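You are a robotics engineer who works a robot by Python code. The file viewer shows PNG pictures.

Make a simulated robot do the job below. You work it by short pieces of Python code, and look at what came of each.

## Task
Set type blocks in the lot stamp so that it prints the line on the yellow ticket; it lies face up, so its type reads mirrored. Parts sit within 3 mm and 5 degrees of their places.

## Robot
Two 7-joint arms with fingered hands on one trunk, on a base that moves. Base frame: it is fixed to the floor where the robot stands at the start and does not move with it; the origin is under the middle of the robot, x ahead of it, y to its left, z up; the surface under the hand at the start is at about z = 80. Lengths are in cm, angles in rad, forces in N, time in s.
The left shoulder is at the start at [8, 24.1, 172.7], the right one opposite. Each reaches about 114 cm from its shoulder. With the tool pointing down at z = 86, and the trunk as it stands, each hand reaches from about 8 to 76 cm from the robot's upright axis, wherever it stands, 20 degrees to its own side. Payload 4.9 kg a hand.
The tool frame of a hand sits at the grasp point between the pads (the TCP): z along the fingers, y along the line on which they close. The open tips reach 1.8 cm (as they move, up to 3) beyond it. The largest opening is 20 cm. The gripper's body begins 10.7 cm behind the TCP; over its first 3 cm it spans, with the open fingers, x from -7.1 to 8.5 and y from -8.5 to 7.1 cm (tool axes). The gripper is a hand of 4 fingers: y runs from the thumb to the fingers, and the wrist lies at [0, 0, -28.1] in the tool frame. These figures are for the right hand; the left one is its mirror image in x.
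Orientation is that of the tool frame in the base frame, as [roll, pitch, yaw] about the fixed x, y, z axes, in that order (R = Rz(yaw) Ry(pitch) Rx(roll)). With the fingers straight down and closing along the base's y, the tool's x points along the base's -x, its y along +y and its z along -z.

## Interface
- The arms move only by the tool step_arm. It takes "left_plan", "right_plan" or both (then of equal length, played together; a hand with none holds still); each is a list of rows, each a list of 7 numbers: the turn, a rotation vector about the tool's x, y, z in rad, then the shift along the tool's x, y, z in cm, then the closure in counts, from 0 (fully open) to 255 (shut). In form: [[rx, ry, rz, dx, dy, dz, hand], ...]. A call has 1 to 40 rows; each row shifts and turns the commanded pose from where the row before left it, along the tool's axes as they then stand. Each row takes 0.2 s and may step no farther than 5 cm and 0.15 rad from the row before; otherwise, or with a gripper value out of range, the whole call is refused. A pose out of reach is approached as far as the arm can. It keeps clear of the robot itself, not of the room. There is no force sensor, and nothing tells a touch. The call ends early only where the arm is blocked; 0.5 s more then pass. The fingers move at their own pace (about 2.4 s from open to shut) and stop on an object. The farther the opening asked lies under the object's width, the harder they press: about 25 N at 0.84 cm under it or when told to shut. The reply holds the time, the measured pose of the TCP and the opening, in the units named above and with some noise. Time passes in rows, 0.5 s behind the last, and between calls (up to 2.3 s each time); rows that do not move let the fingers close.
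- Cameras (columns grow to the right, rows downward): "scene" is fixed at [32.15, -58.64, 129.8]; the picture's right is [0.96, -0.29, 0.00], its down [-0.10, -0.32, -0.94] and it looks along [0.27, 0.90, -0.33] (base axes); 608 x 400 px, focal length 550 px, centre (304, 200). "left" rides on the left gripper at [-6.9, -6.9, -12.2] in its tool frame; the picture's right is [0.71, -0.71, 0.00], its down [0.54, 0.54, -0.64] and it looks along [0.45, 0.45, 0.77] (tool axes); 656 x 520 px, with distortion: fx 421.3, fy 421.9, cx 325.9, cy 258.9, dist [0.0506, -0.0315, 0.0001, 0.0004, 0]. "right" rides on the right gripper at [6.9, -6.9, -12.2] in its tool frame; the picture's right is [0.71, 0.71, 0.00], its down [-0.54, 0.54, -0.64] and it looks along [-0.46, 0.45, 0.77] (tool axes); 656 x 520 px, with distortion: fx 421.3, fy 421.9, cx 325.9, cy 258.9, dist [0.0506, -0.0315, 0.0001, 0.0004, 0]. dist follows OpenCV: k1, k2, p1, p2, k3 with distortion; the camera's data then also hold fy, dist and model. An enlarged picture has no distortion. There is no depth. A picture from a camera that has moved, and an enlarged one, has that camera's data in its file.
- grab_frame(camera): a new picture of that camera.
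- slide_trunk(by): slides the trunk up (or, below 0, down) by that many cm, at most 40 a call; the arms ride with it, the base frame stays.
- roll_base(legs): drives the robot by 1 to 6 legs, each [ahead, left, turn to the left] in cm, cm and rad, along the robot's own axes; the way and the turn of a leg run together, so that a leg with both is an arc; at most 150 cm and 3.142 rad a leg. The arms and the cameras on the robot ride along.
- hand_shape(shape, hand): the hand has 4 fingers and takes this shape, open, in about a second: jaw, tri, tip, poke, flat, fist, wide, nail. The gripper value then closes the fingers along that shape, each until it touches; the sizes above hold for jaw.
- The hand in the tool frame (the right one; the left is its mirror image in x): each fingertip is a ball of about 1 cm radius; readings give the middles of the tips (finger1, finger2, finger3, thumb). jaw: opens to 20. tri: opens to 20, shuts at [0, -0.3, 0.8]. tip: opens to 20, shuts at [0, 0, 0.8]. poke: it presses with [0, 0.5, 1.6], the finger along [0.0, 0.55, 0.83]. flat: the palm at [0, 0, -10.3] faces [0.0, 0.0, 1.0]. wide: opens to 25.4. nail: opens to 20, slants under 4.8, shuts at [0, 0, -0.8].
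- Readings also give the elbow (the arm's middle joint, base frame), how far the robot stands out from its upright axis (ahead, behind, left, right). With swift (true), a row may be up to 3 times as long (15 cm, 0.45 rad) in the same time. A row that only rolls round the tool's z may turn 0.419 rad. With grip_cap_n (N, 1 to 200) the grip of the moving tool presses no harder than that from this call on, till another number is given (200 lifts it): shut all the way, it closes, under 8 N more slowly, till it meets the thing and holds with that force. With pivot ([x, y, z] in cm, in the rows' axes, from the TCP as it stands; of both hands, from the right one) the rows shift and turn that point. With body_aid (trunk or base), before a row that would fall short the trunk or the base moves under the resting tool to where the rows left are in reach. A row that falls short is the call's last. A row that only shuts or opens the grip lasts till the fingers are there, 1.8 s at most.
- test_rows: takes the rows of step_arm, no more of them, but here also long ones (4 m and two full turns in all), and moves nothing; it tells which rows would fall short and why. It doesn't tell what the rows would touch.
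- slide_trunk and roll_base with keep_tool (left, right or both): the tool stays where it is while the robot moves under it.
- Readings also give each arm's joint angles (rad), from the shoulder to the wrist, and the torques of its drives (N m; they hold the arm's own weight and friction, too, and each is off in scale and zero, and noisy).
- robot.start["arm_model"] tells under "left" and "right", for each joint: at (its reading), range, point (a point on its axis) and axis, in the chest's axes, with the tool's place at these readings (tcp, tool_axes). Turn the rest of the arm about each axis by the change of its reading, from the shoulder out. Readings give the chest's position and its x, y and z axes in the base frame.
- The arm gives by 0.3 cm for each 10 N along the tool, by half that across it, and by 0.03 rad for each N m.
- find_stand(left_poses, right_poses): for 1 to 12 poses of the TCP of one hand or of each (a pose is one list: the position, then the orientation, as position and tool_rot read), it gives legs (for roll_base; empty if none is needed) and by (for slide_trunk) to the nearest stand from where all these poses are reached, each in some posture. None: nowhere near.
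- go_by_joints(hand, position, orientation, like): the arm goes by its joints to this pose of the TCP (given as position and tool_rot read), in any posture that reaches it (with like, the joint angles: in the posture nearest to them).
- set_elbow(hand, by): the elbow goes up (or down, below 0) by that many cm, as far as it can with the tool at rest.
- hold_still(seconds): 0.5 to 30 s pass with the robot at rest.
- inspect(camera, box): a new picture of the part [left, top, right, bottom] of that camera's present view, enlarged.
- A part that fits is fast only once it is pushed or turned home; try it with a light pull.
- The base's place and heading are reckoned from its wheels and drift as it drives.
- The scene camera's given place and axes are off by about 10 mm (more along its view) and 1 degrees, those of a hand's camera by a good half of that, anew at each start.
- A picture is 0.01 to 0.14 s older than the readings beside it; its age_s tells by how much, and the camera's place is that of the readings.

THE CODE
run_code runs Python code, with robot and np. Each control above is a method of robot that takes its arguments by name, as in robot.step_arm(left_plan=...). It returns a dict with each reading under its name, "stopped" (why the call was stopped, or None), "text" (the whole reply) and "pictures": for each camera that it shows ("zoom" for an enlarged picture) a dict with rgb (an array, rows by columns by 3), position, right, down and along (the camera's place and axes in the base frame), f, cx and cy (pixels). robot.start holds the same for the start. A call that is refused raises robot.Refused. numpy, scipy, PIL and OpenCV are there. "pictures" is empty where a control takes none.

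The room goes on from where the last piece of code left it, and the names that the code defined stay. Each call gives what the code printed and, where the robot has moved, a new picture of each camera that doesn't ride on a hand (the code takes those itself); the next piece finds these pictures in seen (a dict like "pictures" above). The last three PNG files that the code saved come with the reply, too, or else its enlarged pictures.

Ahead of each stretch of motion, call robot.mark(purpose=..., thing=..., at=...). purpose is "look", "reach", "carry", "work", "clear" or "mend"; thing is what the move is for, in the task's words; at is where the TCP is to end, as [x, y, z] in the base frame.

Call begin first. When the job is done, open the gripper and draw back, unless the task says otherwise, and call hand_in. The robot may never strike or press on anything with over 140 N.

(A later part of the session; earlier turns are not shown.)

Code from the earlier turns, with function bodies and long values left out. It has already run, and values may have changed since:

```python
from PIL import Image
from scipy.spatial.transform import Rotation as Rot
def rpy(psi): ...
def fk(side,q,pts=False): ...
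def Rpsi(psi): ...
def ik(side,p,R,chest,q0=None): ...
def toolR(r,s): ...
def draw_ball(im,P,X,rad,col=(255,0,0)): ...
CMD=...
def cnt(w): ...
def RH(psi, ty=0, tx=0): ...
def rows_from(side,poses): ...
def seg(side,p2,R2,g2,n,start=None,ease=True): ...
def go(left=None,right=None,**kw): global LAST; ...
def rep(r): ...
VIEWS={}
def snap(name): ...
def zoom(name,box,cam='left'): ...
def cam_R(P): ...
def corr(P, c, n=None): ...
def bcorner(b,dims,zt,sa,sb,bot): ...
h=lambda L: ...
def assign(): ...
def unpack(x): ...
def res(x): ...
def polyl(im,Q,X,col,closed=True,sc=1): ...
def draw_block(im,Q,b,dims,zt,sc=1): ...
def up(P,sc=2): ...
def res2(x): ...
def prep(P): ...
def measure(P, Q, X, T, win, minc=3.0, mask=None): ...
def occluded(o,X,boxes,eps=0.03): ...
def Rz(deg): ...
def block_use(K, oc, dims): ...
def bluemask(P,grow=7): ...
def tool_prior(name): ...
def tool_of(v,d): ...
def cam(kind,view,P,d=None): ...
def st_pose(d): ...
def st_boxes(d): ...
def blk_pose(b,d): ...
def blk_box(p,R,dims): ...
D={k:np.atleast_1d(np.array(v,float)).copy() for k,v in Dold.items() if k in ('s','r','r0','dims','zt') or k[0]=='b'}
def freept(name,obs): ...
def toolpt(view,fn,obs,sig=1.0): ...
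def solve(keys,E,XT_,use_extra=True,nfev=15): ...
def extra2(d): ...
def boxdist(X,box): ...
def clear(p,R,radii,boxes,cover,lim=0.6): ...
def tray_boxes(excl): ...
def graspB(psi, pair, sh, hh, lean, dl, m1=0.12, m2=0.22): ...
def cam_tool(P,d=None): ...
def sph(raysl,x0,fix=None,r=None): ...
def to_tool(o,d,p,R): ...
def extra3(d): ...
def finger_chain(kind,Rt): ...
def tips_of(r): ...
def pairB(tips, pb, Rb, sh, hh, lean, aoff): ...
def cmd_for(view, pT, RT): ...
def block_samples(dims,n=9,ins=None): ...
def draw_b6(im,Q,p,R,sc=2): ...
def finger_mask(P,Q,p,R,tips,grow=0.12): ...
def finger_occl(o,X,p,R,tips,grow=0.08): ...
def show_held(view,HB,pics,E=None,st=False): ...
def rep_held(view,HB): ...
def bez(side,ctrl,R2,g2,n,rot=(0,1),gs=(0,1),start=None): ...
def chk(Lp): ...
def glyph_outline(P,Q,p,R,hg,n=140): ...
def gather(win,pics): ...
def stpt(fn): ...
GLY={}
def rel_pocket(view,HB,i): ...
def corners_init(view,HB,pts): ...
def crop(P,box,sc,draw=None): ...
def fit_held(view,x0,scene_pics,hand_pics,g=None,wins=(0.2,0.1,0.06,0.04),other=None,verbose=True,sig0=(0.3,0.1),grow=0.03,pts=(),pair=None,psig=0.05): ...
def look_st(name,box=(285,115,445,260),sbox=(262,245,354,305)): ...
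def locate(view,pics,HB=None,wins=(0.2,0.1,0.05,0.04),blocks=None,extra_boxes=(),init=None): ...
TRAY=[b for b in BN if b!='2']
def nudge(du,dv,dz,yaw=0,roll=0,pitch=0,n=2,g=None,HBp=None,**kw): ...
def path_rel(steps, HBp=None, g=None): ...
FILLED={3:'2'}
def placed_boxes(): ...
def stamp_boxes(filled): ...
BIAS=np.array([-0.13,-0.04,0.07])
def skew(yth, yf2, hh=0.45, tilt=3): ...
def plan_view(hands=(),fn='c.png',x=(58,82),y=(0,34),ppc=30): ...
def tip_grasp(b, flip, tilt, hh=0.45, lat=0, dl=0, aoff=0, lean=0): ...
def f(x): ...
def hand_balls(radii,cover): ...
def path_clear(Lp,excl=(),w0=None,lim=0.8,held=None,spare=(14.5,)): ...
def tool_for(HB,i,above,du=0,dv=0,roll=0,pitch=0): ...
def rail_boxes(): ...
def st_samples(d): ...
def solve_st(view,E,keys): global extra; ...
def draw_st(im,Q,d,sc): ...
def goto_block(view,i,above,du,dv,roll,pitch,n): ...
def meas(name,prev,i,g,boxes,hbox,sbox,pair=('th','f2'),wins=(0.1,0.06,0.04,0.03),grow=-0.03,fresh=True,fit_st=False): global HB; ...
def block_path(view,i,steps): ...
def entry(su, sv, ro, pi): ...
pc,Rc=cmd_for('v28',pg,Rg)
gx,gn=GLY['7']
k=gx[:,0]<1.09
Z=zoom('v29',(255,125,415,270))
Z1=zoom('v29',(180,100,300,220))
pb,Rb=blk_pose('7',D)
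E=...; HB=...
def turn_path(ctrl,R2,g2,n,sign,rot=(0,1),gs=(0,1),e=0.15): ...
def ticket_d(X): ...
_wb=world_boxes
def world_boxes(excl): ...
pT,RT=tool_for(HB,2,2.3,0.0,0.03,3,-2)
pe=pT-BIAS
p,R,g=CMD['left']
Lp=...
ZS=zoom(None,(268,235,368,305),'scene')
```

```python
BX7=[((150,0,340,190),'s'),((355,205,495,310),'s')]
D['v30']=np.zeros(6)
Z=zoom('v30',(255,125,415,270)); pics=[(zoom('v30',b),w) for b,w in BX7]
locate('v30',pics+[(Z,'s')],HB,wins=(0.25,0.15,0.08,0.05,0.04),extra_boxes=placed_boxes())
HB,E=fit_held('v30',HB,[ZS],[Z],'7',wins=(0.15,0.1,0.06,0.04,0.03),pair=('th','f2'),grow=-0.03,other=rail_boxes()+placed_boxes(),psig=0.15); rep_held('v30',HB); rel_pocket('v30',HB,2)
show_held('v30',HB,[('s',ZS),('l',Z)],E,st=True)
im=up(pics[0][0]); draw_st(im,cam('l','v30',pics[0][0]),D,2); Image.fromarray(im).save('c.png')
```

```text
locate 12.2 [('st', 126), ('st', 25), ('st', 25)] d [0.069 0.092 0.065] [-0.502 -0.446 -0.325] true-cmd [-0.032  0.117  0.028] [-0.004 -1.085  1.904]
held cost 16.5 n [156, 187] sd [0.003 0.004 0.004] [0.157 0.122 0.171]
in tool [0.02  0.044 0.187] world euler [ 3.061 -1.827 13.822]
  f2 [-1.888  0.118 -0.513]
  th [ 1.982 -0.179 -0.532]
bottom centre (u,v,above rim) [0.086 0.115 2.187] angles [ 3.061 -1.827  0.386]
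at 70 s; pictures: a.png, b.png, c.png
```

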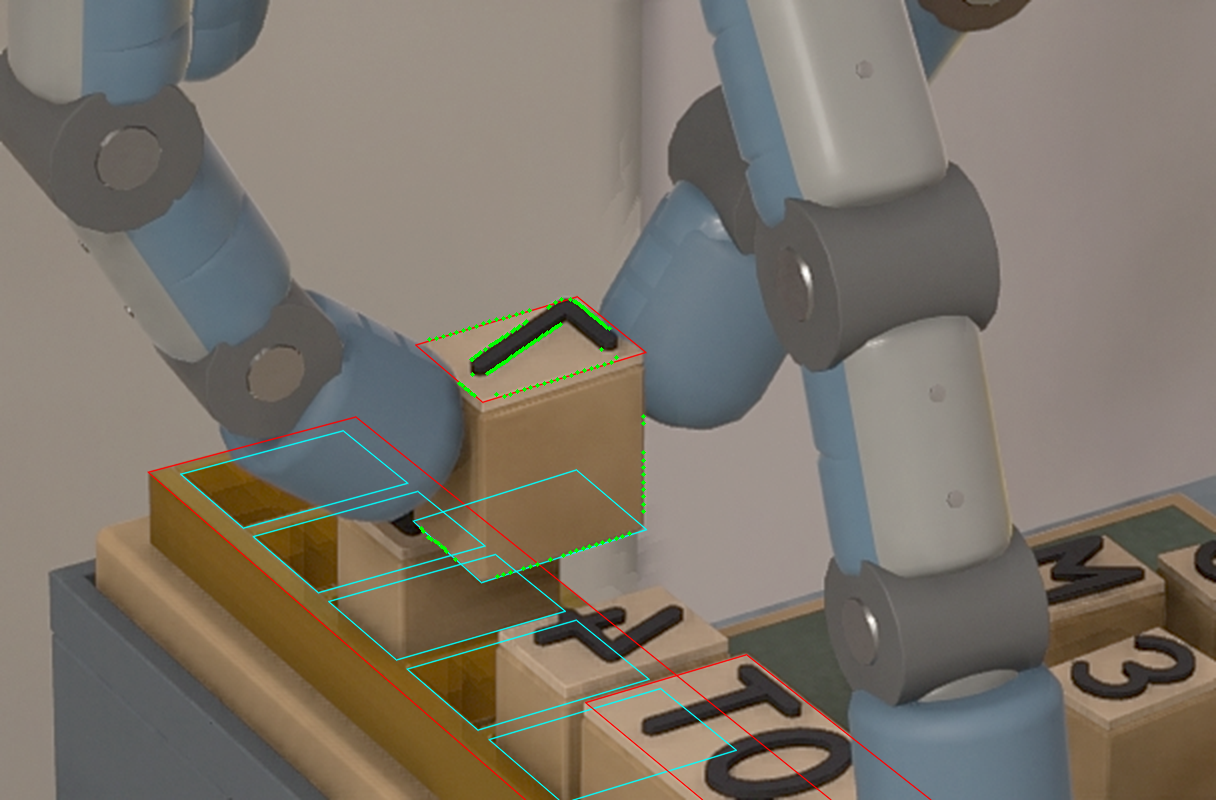

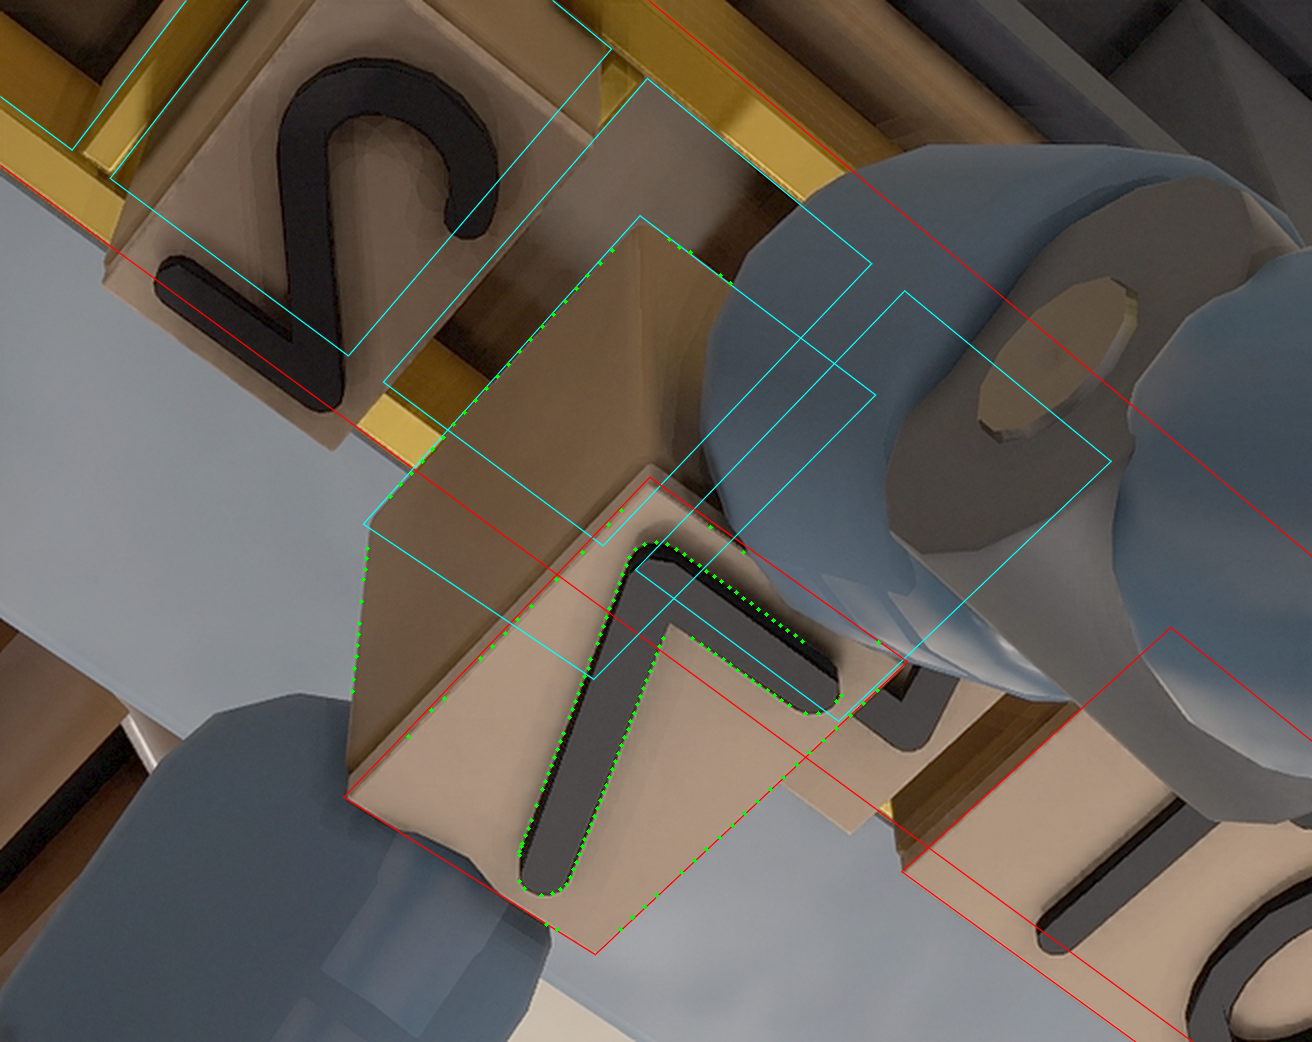

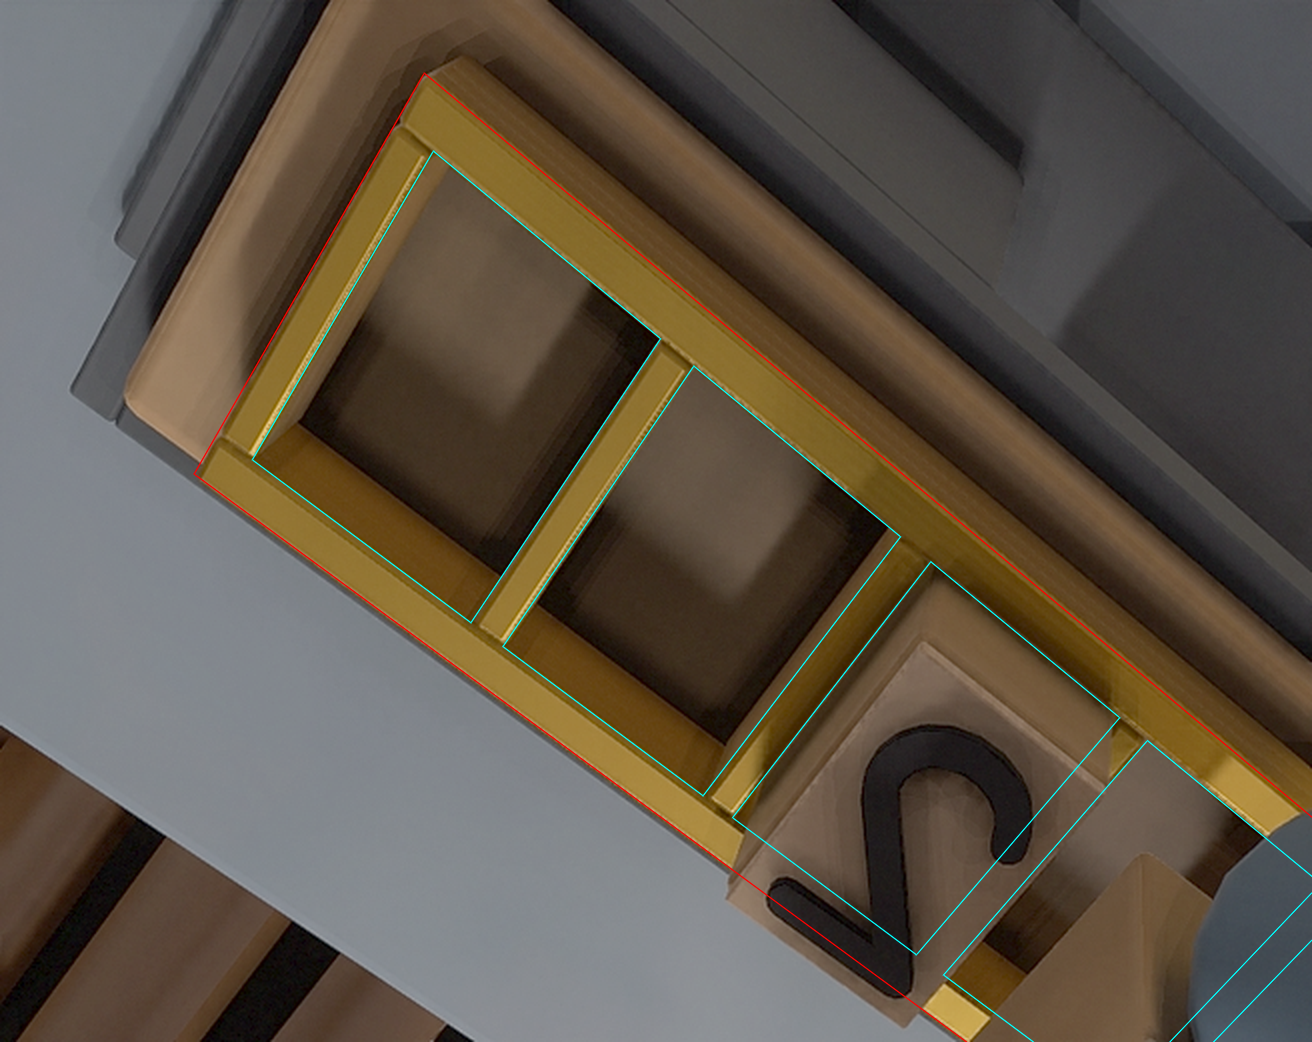

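```python
Lp=goto_block('v30',2,0.33,0.07,0.07,3,-2,5)
r=go(left=Lp)
BX7=[((170,0,380,190),'s'),((365,190,520,310),'s')]
b=meas('v31','v30',2,'7',BX7,(255,125,415,270),(272,250,364,312))
```

```text
t 71.2 stopped None pos [54.48, 13.06, 92.14] err [-0.157 -0.156 -0.122] roterr(mrad) [-0.719 -5.307 -0.002] w 2.53
 tips [[-11.61, -0.01, 0.65], [0.09, 2.03, 0.66], [11.65, 0.06, 0.58], [0.01, -1.94, 0.74]]  q [0.096, 0.035, -0.38, 1.768, -0.056, -1.778, -2.73]  tau [-0.74, 14.55, -0.91, 13.63, -0.01, 0.07, 0.21] chest [0.59, -0.07, 159.65]
cam in tool [ -6.906  -6.941 -12.141] [0.4537, 0.455, 0.7663]
locate 12.9 [('st', 113), ('st', 36), ('st', 16)] d [0.057 0.149 0.078] [ 0.125 -0.328 -0.373] true-cmd [-0.076  0.016 -0.081] [-0.147 -5.012 -0.077]
held cost 15.7 n [135, 187] sd [0.003 0.004 0.004] [0.147 0.12  0.166]
in tool [0.041 0.019 0.136] world euler [ 2.469 -2.431 15.003]
  f2 [-1.997  0.202 -0.539]
  th [ 1.952 -0.21  -0.589]
bottom centre (u,v,above rim) [ 0.042 -0.065  0.271] angles [ 2.469 -2.431  1.567]
at 71 s; pictures: scene, a.png, b.png
```

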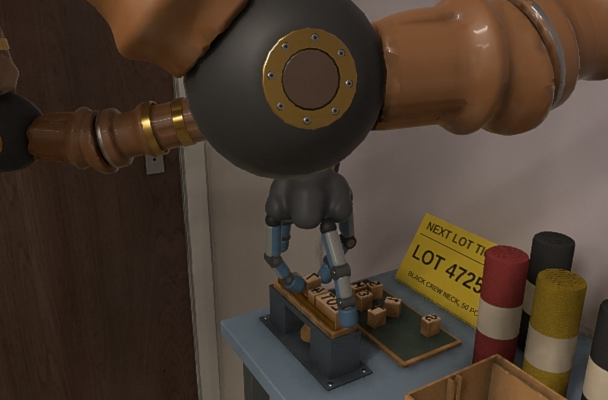

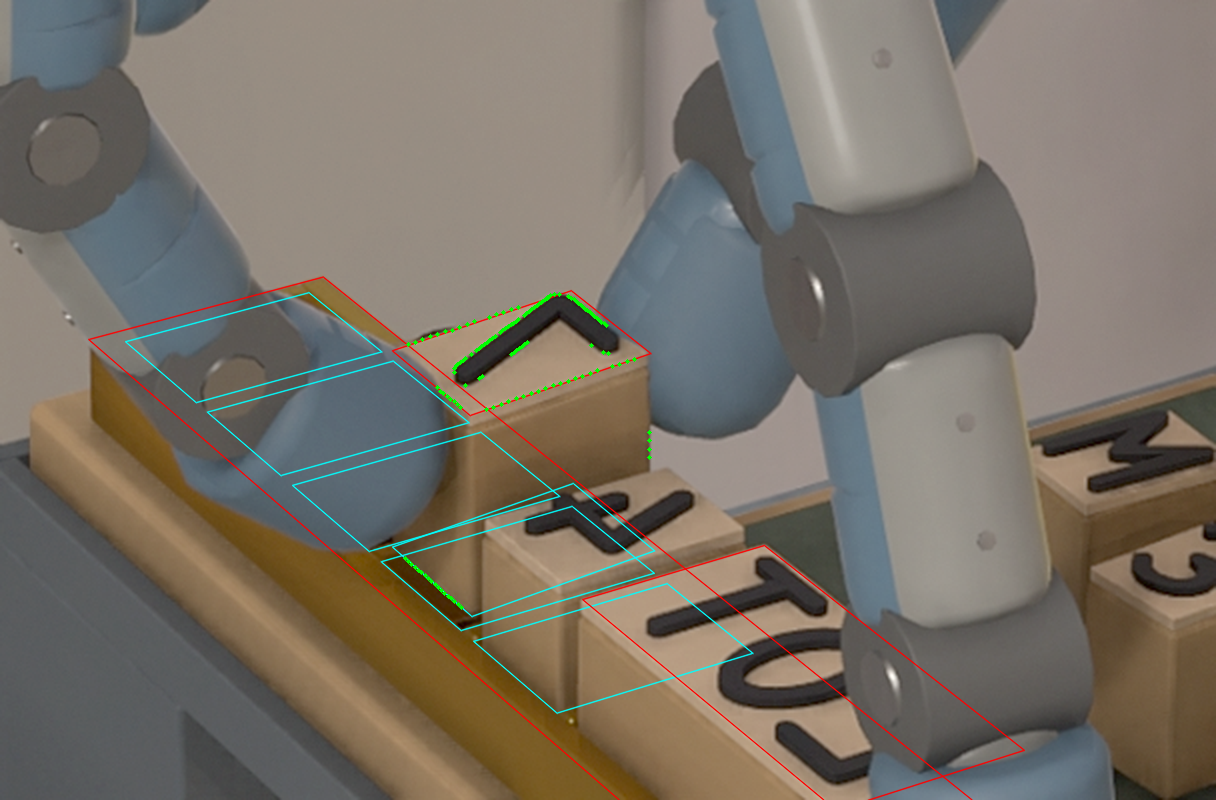

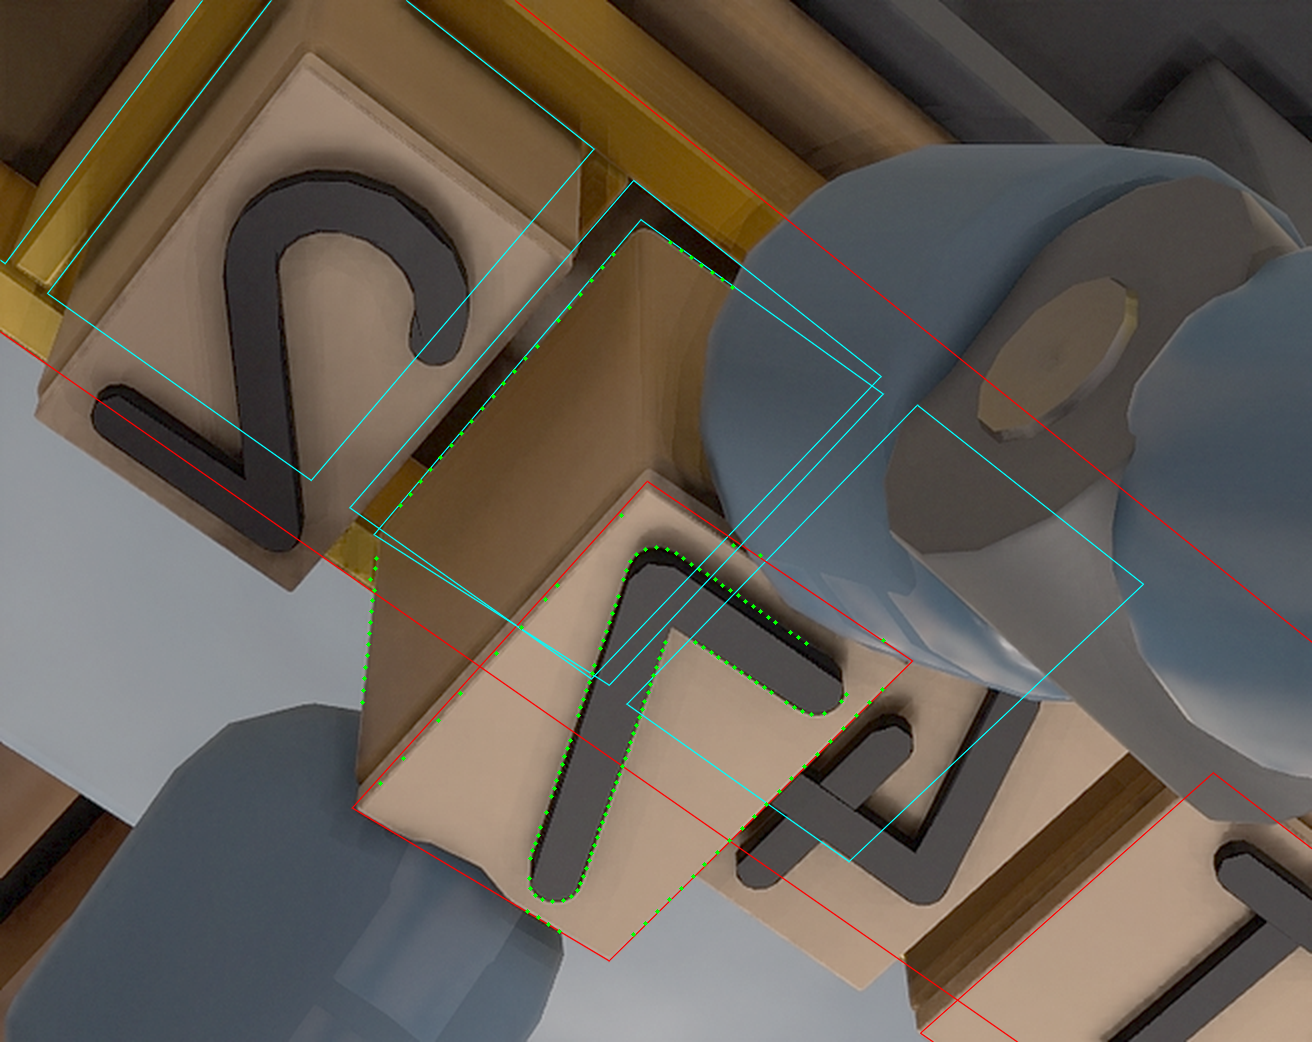

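```python
Lp=goto_block('v31',2,0.25,0.07,0.06,3,-2,2)
r=go(left=Lp)
b=meas('v32','v31',2,'7',BX7,(255,125,415,270),(272,250,364,312))
```

```text
t 71.9 stopped None pos [54.49, 13.34, 92.28] err [-0.17   0.014  0.04 ] roterr(mrad) [-2.511 -2.068  1.644] w 2.56
 tips [[-11.61, -0.01, 0.65], [0.02, 1.96, 0.73], [11.65, 0.06, 0.58], [0.01, -1.94, 0.74]]  q [0.098, 0.04, -0.38, 1.765, -0.054, -1.789, -2.759]  tau [-0.45, 15.1, -1.3, 13.38, -0.07, 0.07, 0.08] chest [0.6, -0.07, 159.65]
cam in tool [ -6.917  -6.905 -12.215] [0.4549, 0.4543, 0.7658]
locate 10.2 [('st', 94), ('st', 34), ('st', 19)] d [ 0.12   0.049 -0.021] [-0.24  -0.52  -0.957] true-cmd [-0.039  0.078  0.021] [-2.855 -2.236  1.366]
held cost 9.5 n [127, 169] sd [0.003 0.004 0.004] [0.157 0.187 0.175]
in tool [0.022 0.028 0.142] world euler [ 2.878 -2.024 12.745]
  f2 [-1.918  0.218 -0.594]
  th [ 1.96  -0.203 -0.592]
bottom centre (u,v,above rim) [0.116 0.124 0.347] angles [ 2.877 -2.024 -0.692]
at 72 s; pictures: scene, a.png, b.png
```

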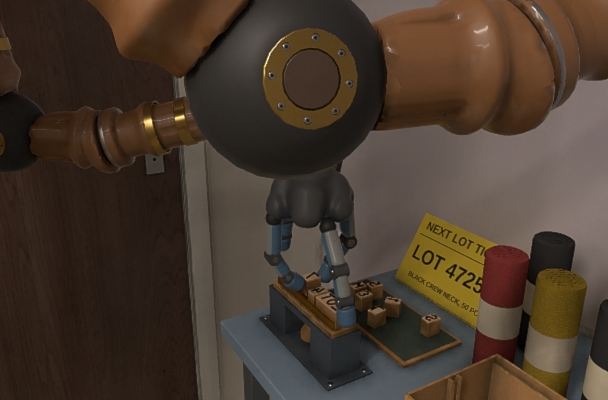

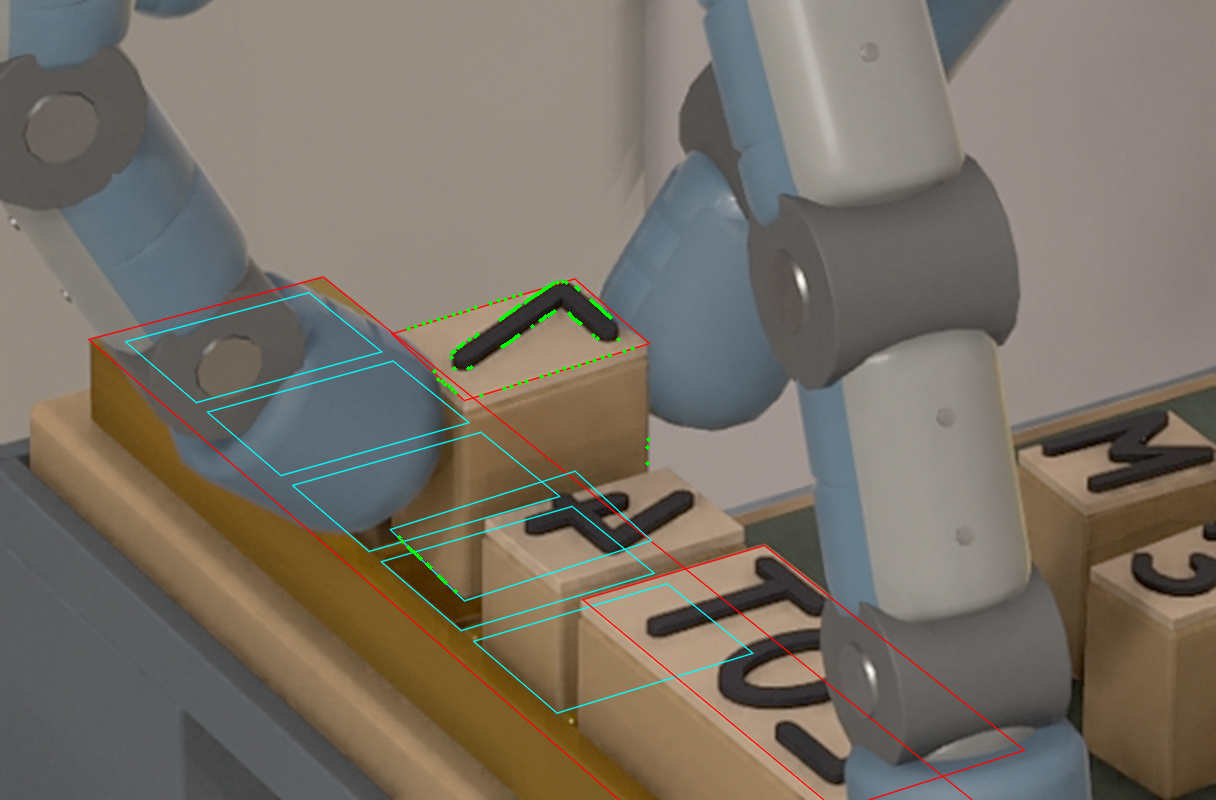

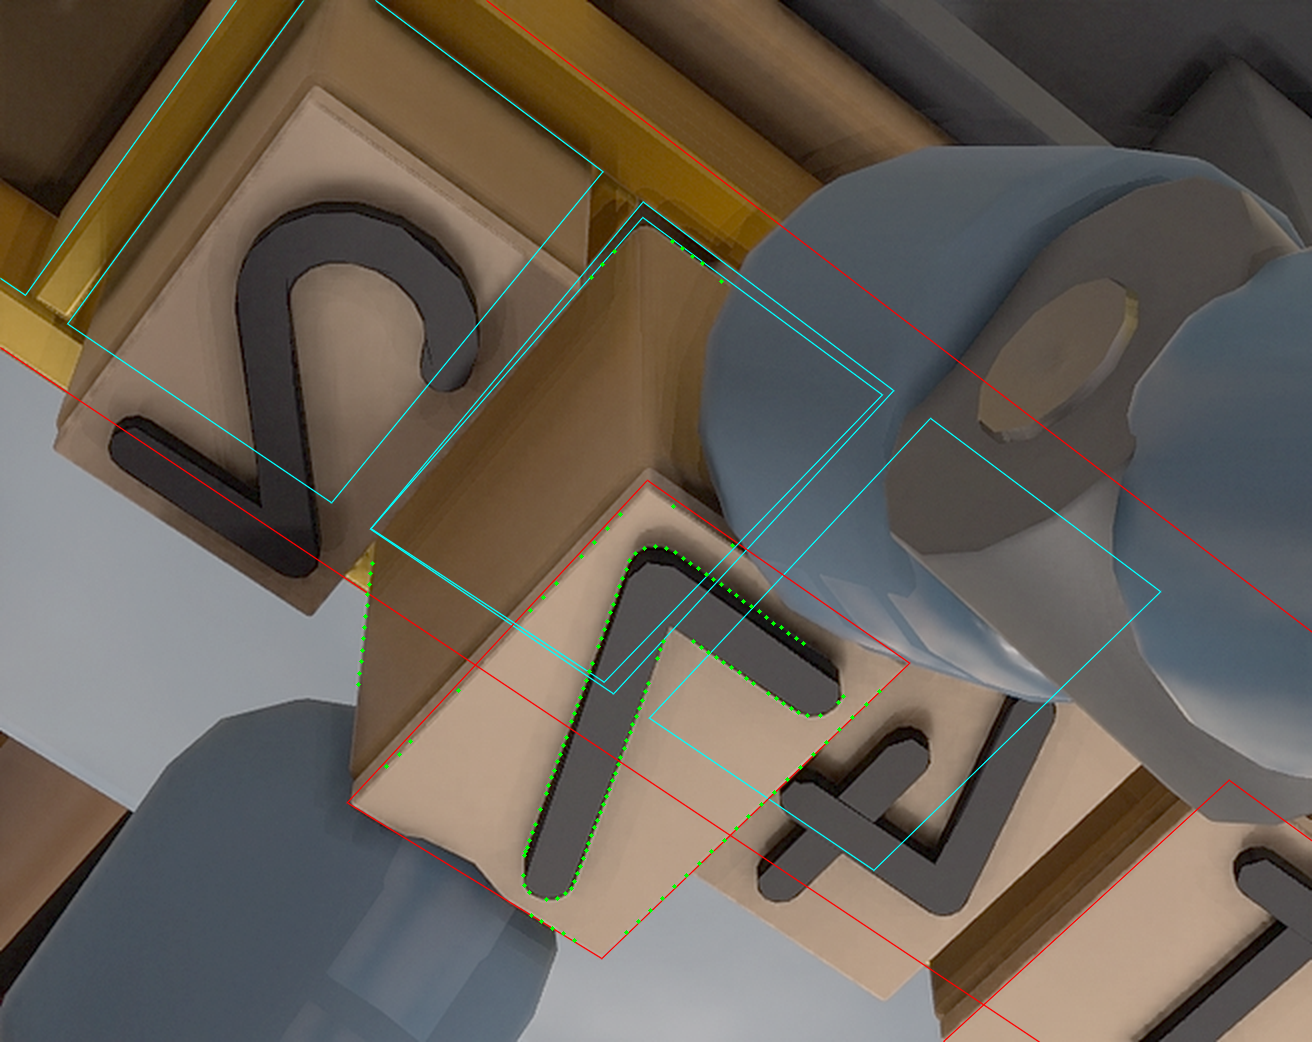

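```python
Lp=block_path('v32',2,entry(-1,-1,3,-2))
Lp=[(p+np.array([0.015,0.03,0.04]),R,g) for p,R,g in Lp]
r=go(left=Lp)
b=meas('v33','v32',2,'7',BX7,(255,125,415,270),(272,250,364,312))
```

```text
t 73.4 stopped None pos [54.44, 13.22, 91.6] err [-0.148  0.011  0.146] roterr(mrad) [ 0.599 -3.616 -0.729] w 2.57
 tips [[-11.61, -0.01, 0.65], [0.02, 1.96, 0.73], [11.65, 0.06, 0.58], [0.01, -1.94, 0.74]]  q [0.099, 0.038, -0.379, 1.747, -0.045, -1.773, -2.749]  tau [-0.35, 14.05, -1.01, 14.16, -0.02, 0.15, 0.17] chest [0.6, -0.06, 159.65]
cam in tool [ -6.93   -6.947 -12.129] [0.4539, 0.4543, 0.7665]
locate 10.8 [('st', 100), ('st', 42), ('st', 20)] d [ 0.066  0.044 -0.059] [-0.221 -0.476 -0.551] true-cmd [-0.051  0.09   0.042] [ 0.613 -4.057 -1.303]
held cost 6.7 n [137, 155] sd [0.004 0.004 0.004] [0.227 0.259 0.209]
in tool [0.019 0.021 0.134] world euler [ 2.327 -1.715 13.112]
  f2 [-1.927  0.211 -0.599]
  th [ 1.952 -0.199 -0.602]
bottom centre (u,v,above rim) [ 0.001  0.016 -0.411] angles [ 2.326 -1.716 -0.324]
at 73 s; pictures: scene, a.png, b.png
```

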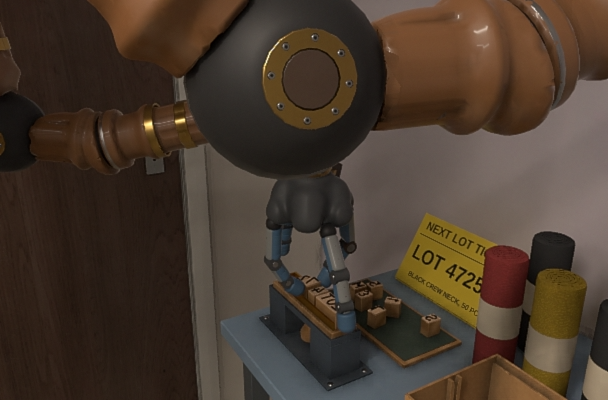

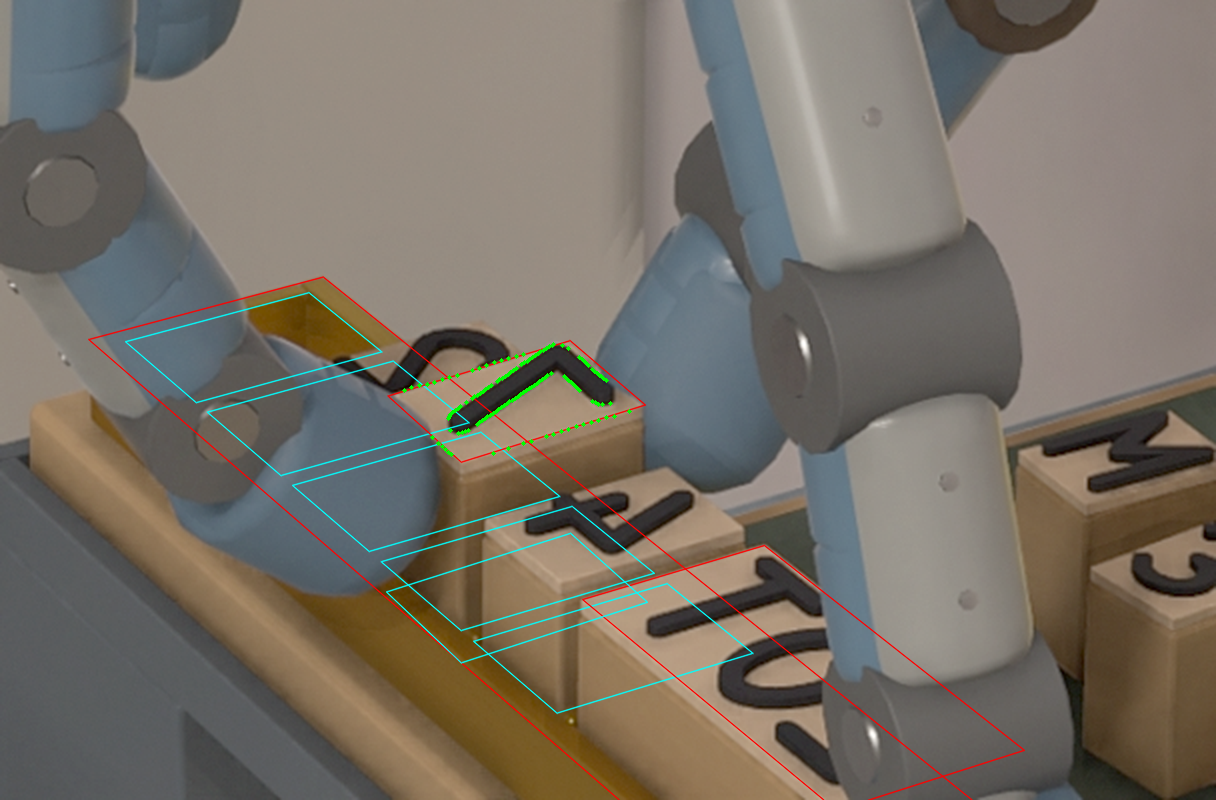

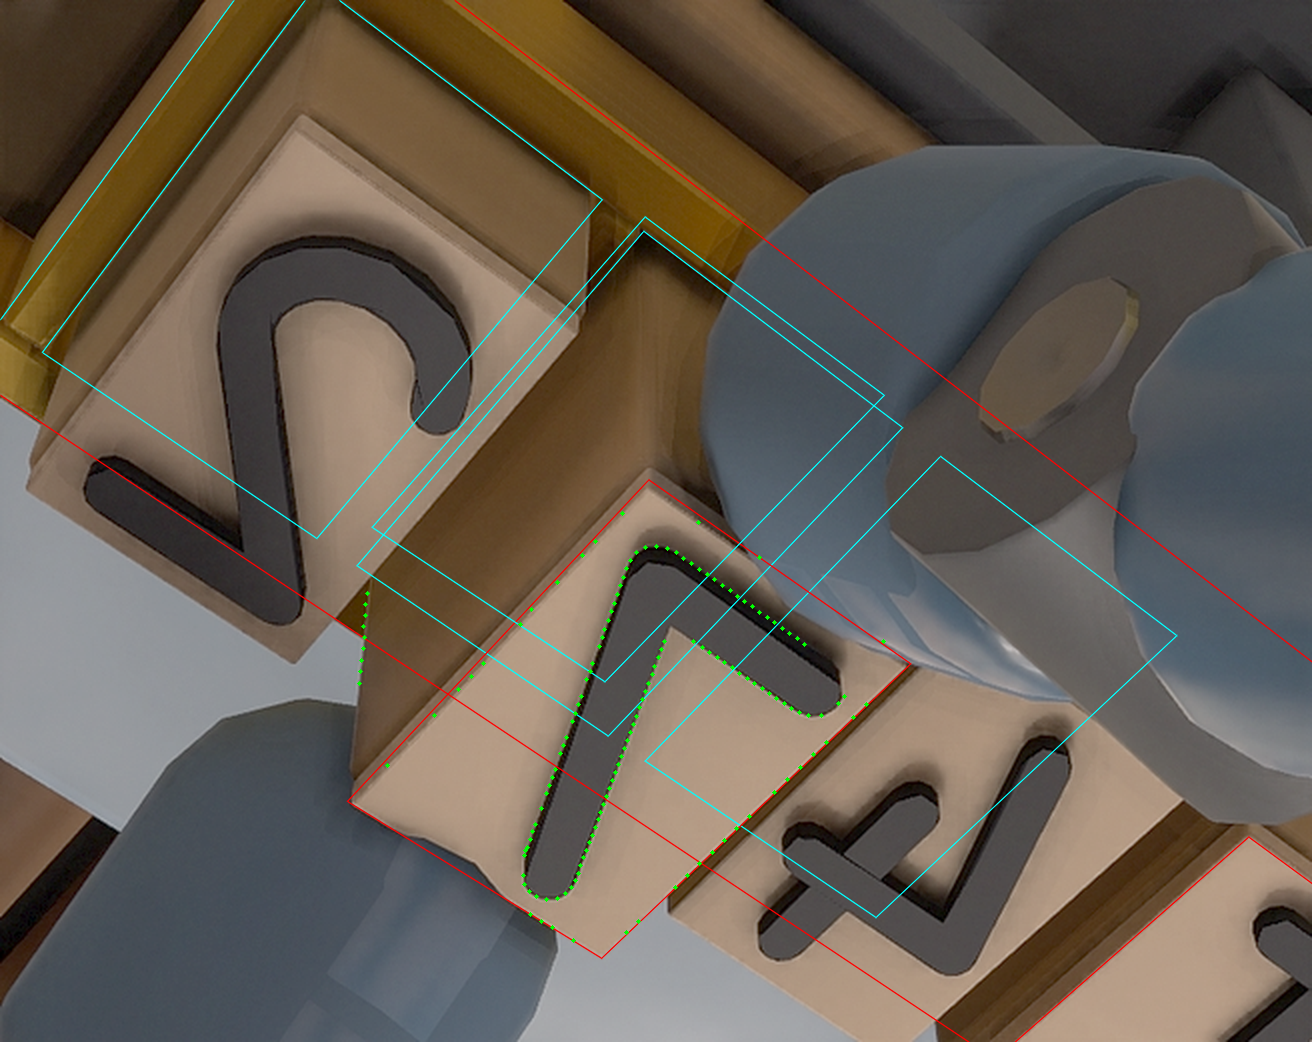

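```python
pT,RT=tool_for(HB,2,-1.06,0,0,0.2,0)
print(clear(pT,RT,{'f1':11.61,'f3':11.65,'f2':1.96,'th':1.94},stamp_boxes(list(FILLED)),False,1.0))
Lp=block_path('v33',2,[(-0.01,0,-0.65,1.4,-0.9),(0,0,-0.9,0.6,-0.3),(0,0,-1.06,0.2,0)])
r=go(left=Lp)
b=meas('v34','v33',2,'7',BX7,(255,125,415,270),(272,250,364,312))
```

```text
{'f2-rails': 0.02, 'f2-p3': 0.23, 'f2-p1': 0.63, 'th-rails': 0.03, 'th-p3': 0.62, 'th-p1': 0.27}
t 74.3 stopped None pos [54.46, 13.36, 90.87] err [-0.19   0.044  0.062] roterr(mrad) [2.114 0.948 0.126] w 2.57
 tips [[-11.61, -0.01, 0.65], [0.02, 1.96, 0.73], [11.65, 0.06, 0.58], [0.01, -1.94, 0.74]]  q [0.112, 0.047, -0.361, 1.723, 0.005, -1.77, -2.761]  tau [-0.47, 15.29, -0.15, 13.33, -0.21, 0.03, 0.22] chest [0.59, -0.07, 159.65]
cam in tool [ -6.86   -6.878 -12.243] [0.4543, 0.4527, 0.7672]
locate 16.8 [('st', 86), ('st', 45), ('st', 23)] d [ 0.132  0.119 -0.058] [-0.184 -0.609 -0.307] true-cmd [-0.046  0.155  0.008] [2.675 0.085 1.031]
held cost 4.9 n [140, 137] sd [0.004 0.005 0.005] [0.275 0.405 0.214]
in tool [0.013 0.018 0.124] world euler [-0.325  0.154 13.537]
  f2 [-1.93   0.212 -0.605]
  th [ 1.948 -0.196 -0.617]
bottom centre (u,v,above rim) [ 0.016  0.043 -1.083] angles [-0.326  0.154  0.1  ]
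at 74 s; pictures: scene, a.png, b.png
```

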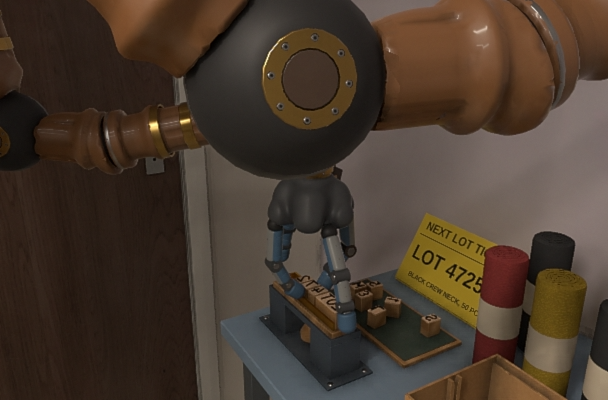

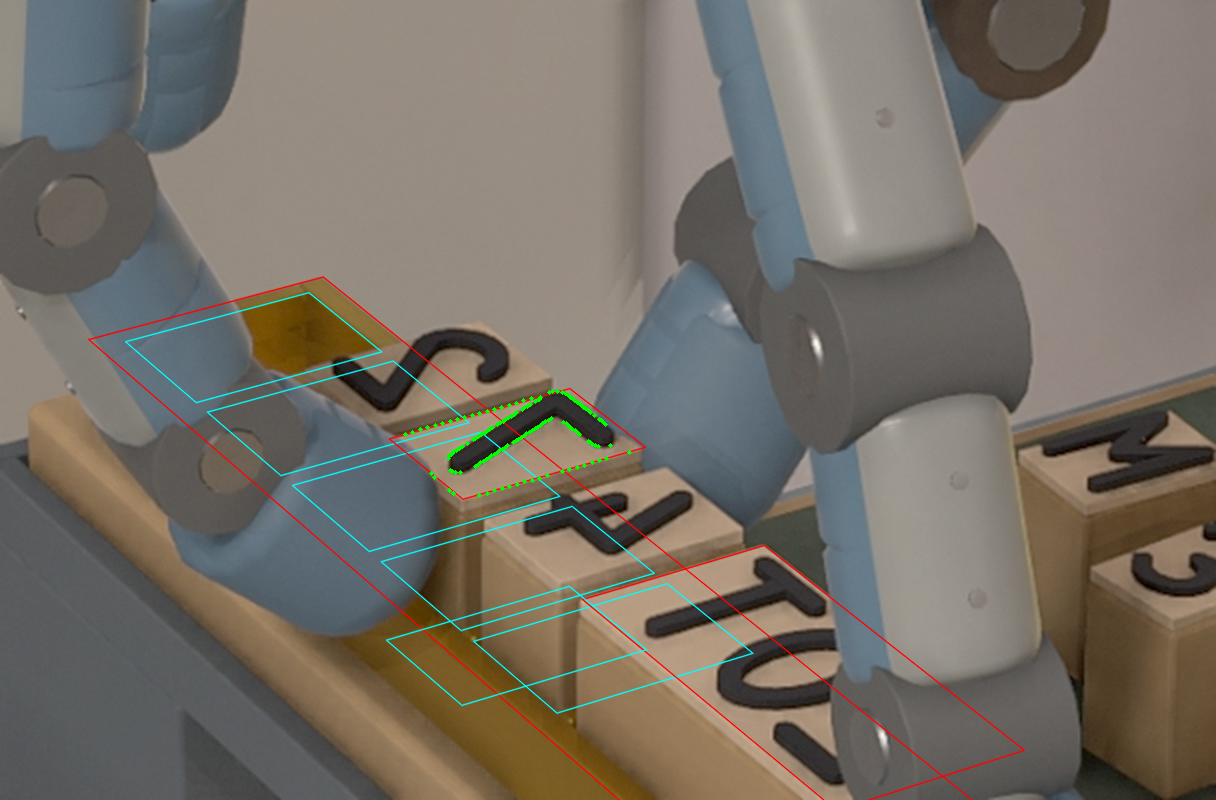

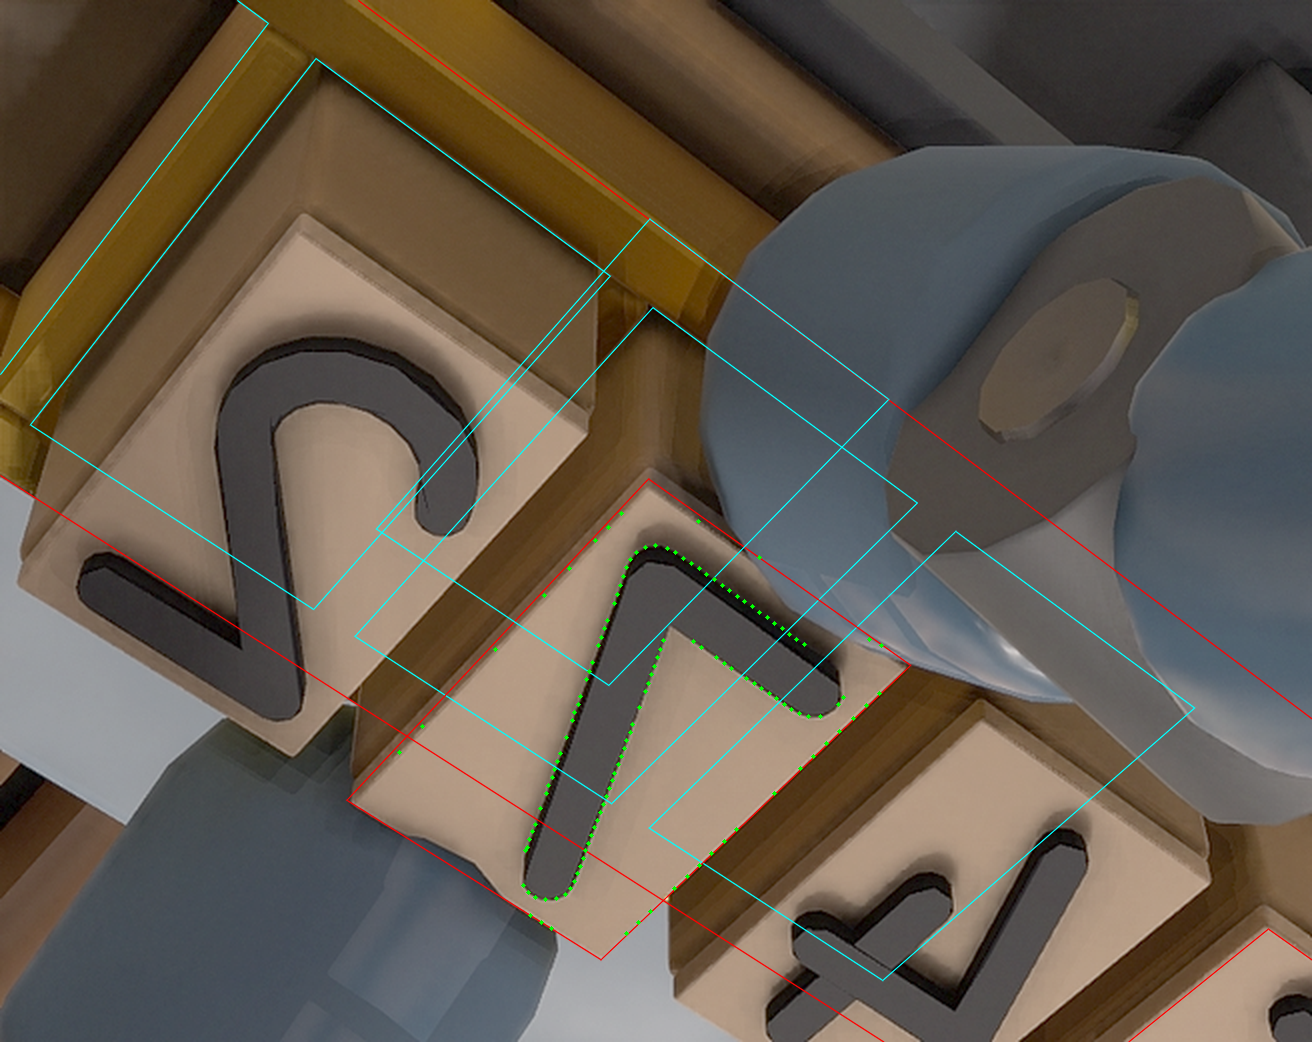

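```python
FILLED[2]='7'
B=world_boxes([]); B={k:B[k] for k in ('1','L','3','M','floor')}
print(D['bL'],D['b1'])
res=[]
for r0 in (2.57,2.7):
 for dl in (0,-5,-8,-11):
  for lat in (0,-0.2,-0.35,-0.5):
   for lean in (0,5):
    for aoff in (0,-0.1):
     pg,Rg=tip_grasp('L',False,-6.5,hh=0.5,lat=lat,dl=dl,aoff=aoff,lean=lean)
     c=clear(pg,Rg,{'f2':r0,'th':r0},{k:B[k] for k in('1','L')},False,3)
     pb,Rb=blk_pose('L',D); ct=Rb.T@(pg+Rg@np.array([0,-2.1,0.75])-pb)
     res.append((min(c['th-1'],c['th-L']),r0,dl,lat,lean,aoff,c['th-1'],c['th-L'],c['f2-L'],ct.round(2).tolist()))
for x in sorted(res,reverse=True)[:40]: print(x)
```

```text
[ 66.299  14.101 200.363] [ 70.137  16.118 -37.073]
(0.25, 2.7, -11, -0.5, 5, 0, 0.29, 0.25, 0.44, [-1.95, 0.89, -0.27])
(0.19, 2.7, -8, -0.5, 5, -0.1, 0.24, 0.19, 0.53, [-1.9, 0.78, -0.27])
(0.19, 2.7, -11, -0.35, 5, 0, 0.19, 0.27, 0.41, [-1.98, 0.75, -0.27])
(0.18, 2.7, -11, -0.35, 5, -0.1, 0.26, 0.18, 0.51, [-1.88, 0.73, -0.27])
(0.17, 2.7, -8, -0.5, 5, 0, 0.17, 0.29, 0.43, [-2.0, 0.79, -0.27])
(0.17, 2.57, -8, -0.5, 5, 0, 0.25, 0.17, 0.3, [-2.0, 0.79, -0.27])
(0.17, 2.57, -11, -0.2, 5, 0, 0.17, 0.18, 0.25, [-2.01, 0.6, -0.27])
(0.16, 2.7, -11, -0.2, 5, -0.1, 0.16, 0.2, 0.48, [-1.91, 0.58, -0.27])
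(0.16, 2.7, -11, -0.5, 0, -0.1, 0.2, 0.16, 0.54, [-1.87, 0.88, -0.45])
(0.16, 2.57, -8, -0.35, 5, 0, 0.16, 0.19, 0.28, [-2.02, 0.64, -0.27])
(0.15, 2.7, -8, -0.35, 5, -0.1, 0.15, 0.22, 0.51, [-1.92, 0.63, -0.27])
(0.15, 2.7, -11, -0.5, 5, -0.1, 0.36, 0.15, 0.53, [-1.85, 0.88, -0.27])
(0.15, 2.57, -11, -0.35, 5, 0, 0.27, 0.15, 0.28, [-1.98, 0.75, -0.27])
(0.14, 2.57, -5, -0.5, 5, 0, 0.14, 0.21, 0.29, [-2.04, 0.69, -0.27])
(0.13, 2.7, -5, -0.5, 5, -0.1, 0.13, 0.24, 0.52, [-1.94, 0.68, -0.27])
(0.13, 2.7, -11, -0.5, 0, 0, 0.13, 0.26, 0.45, [-1.96, 0.9, -0.45])
(0.13, 2.57, -11, -0.5, 0, 0, 0.21, 0.13, 0.32, [-1.96, 0.9, -0.45])
(0.12, 2.57, -5, -0.35, 5, -0.1, 0.13, 0.12, 0.38, [-1.95, 0.53, -0.27])
(0.12, 2.57, -11, -0.5, 5, 0, 0.36, 0.12, 0.31, [-1.95, 0.89, -0.27])
(0.11, 2.57, -5, -0.5, 5, -0.1, 0.21, 0.11, 0.39, [-1.94, 0.68, -0.27])
(0.11, 2.57, -8, -0.2, 5, -0.1, 0.14, 0.11, 0.36, [-1.94, 0.48, -0.27])
(0.11, 2.57, -11, 0, 5, -0.1, 0.11, 0.12, 0.31, [-1.95, 0.38, -0.27])
(0.11, 2.57, -11, -0.35, 0, 0, 0.11, 0.16, 0.29, [-1.99, 0.75, -0.45])
(0.1, 2.7, -11, -0.35, 0, -0.1, 0.1, 0.19, 0.52, [-1.9, 0.73, -0.45])
(0.09, 2.57, -8, -0.35, 5, -0.1, 0.23, 0.09, 0.38, [-1.92, 0.63, -0.27])
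(0.08, 2.7, -11, -0.2, 5, 0, 0.08, 0.3, 0.38, [-2.01, 0.6, -0.27])
(0.08, 2.57, -8, -0.5, 0, 0, 0.08, 0.18, 0.31, [-2.01, 0.79, -0.45])
(0.08, 2.57, -8, -0.5, 0, -0.1, 0.16, 0.08, 0.41, [-1.91, 0.78, -0.45])
(0.08, 2.57, -11, -0.2, 5, -0.1, 0.24, 0.08, 0.35, [-1.91, 0.58, -0.27])
(0.08, 2.57, -11, -0.2, 0, -0.1, 0.08, 0.09, 0.36, [-1.92, 0.58, -0.45])
(0.07, 2.7, -8, -0.35, 5, 0, 0.07, 0.31, 0.41, [-2.02, 0.64, -0.27])
(0.07, 2.7, -8, -0.5, 0, -0.1, 0.07, 0.21, 0.54, [-1.91, 0.78, -0.45])
(0.07, 2.57, -8, -0.2, 5, 0, 0.07, 0.21, 0.26, [-2.04, 0.49, -0.27])
(0.07, 2.57, -8, -0.5, 5, -0.1, 0.31, 0.07, 0.4, [-1.9, 0.78, -0.27])
(0.06, 2.57, -8, -0.35, 0, -0.1, 0.06, 0.1, 0.39, [-1.93, 0.63, -0.45])
(0.06, 2.57, -11, -0.35, 0, -0.1, 0.18, 0.06, 0.39, [-1.9, 0.73, -0.45])
(0.05, 2.7, -5, -0.5, 5, 0, 0.05, 0.34, 0.42, [-2.04, 0.69, -0.27])
(0.05, 2.7, -8, -0.2, 5, -0.1, 0.05, 0.24, 0.49, [-1.94, 0.48, -0.27])
(0.05, 2.57, -5, -0.35, 5, 0, 0.05, 0.22, 0.28, [-2.05, 0.54, -0.27])
(0.05, 2.57, -11, -0.35, 5, -0.1, 0.34, 0.05, 0.38, [-1.88, 0.73, -0.27])
at 74 s; pictures: none, as the robot has not moved
```

```python
p,R,g=CMD['left']
top=p+np.array([0.0,0,3.0])
L1=[(p,R,215.),(p,R,215.)]+seg('left',top,R,215.,3,start=(p,R,215.),ease=False)
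pg,Rg=tip_grasp('L',False,-6.5,hh=0.55,lat=-0.7,dl=-6,aoff=-0.05,lean=5)
hov=pg+np.array([0,0,2.6])-np.array([-0.1,0.08,0.0])
L2=bez('left',[top+np.array([1,0,2.5]),hov+np.array([-1,0,11.0]),hov],Rg,215.,11,rot=(0.1,0.85),start=(top,R,215.))
chk(L1+L2); path_clear(L2,excl=[],w0=3.14,lim=1.5)
print(clear(pg,Rg,{'f1':14.65,'f3':14.45,'f2':2.57,'th':2.57},world_boxes([]),False,1.5))
print(clear(pg,Rg,{'f1':11.6,'f3':11.6,'f2':2.0,'th':2.0},world_boxes(['L']),False,1.5))
print(robot.test_rows(left_plan=rows_from('left',L1+L2))['text'][:400])
```

```text
rows 16 max turn 0.028 max step 2.19
closest {'f2-L': (1.13, 10), 'th-L': (1.45, 10)}
{'f3-floor': 1.21, 'f2-L': 0.37, 'f2-floor': 0.82, 'f2-wood': 1.42, 'f2-stand': 1.09, 'th-1': 0.3, 'th-L': 0.12, 'th-floor': 1.27}
{'f2-floor': 0.87, 'f2-stand': 1.28, 'th-1': 0.67, 'th-floor': 1.22, 'f1-M': 1.12, 'f3-floor': -0.03}
every row is in reach
left fingertips at the last pose, as now bent (base frame): [[63.4, 24.4, 87.3], [64.4, 12.8, 85.8], [69.3, 2.1, 84.8], [68.3, 13.8, 86.2]]
at 74 s; pictures: scene
```

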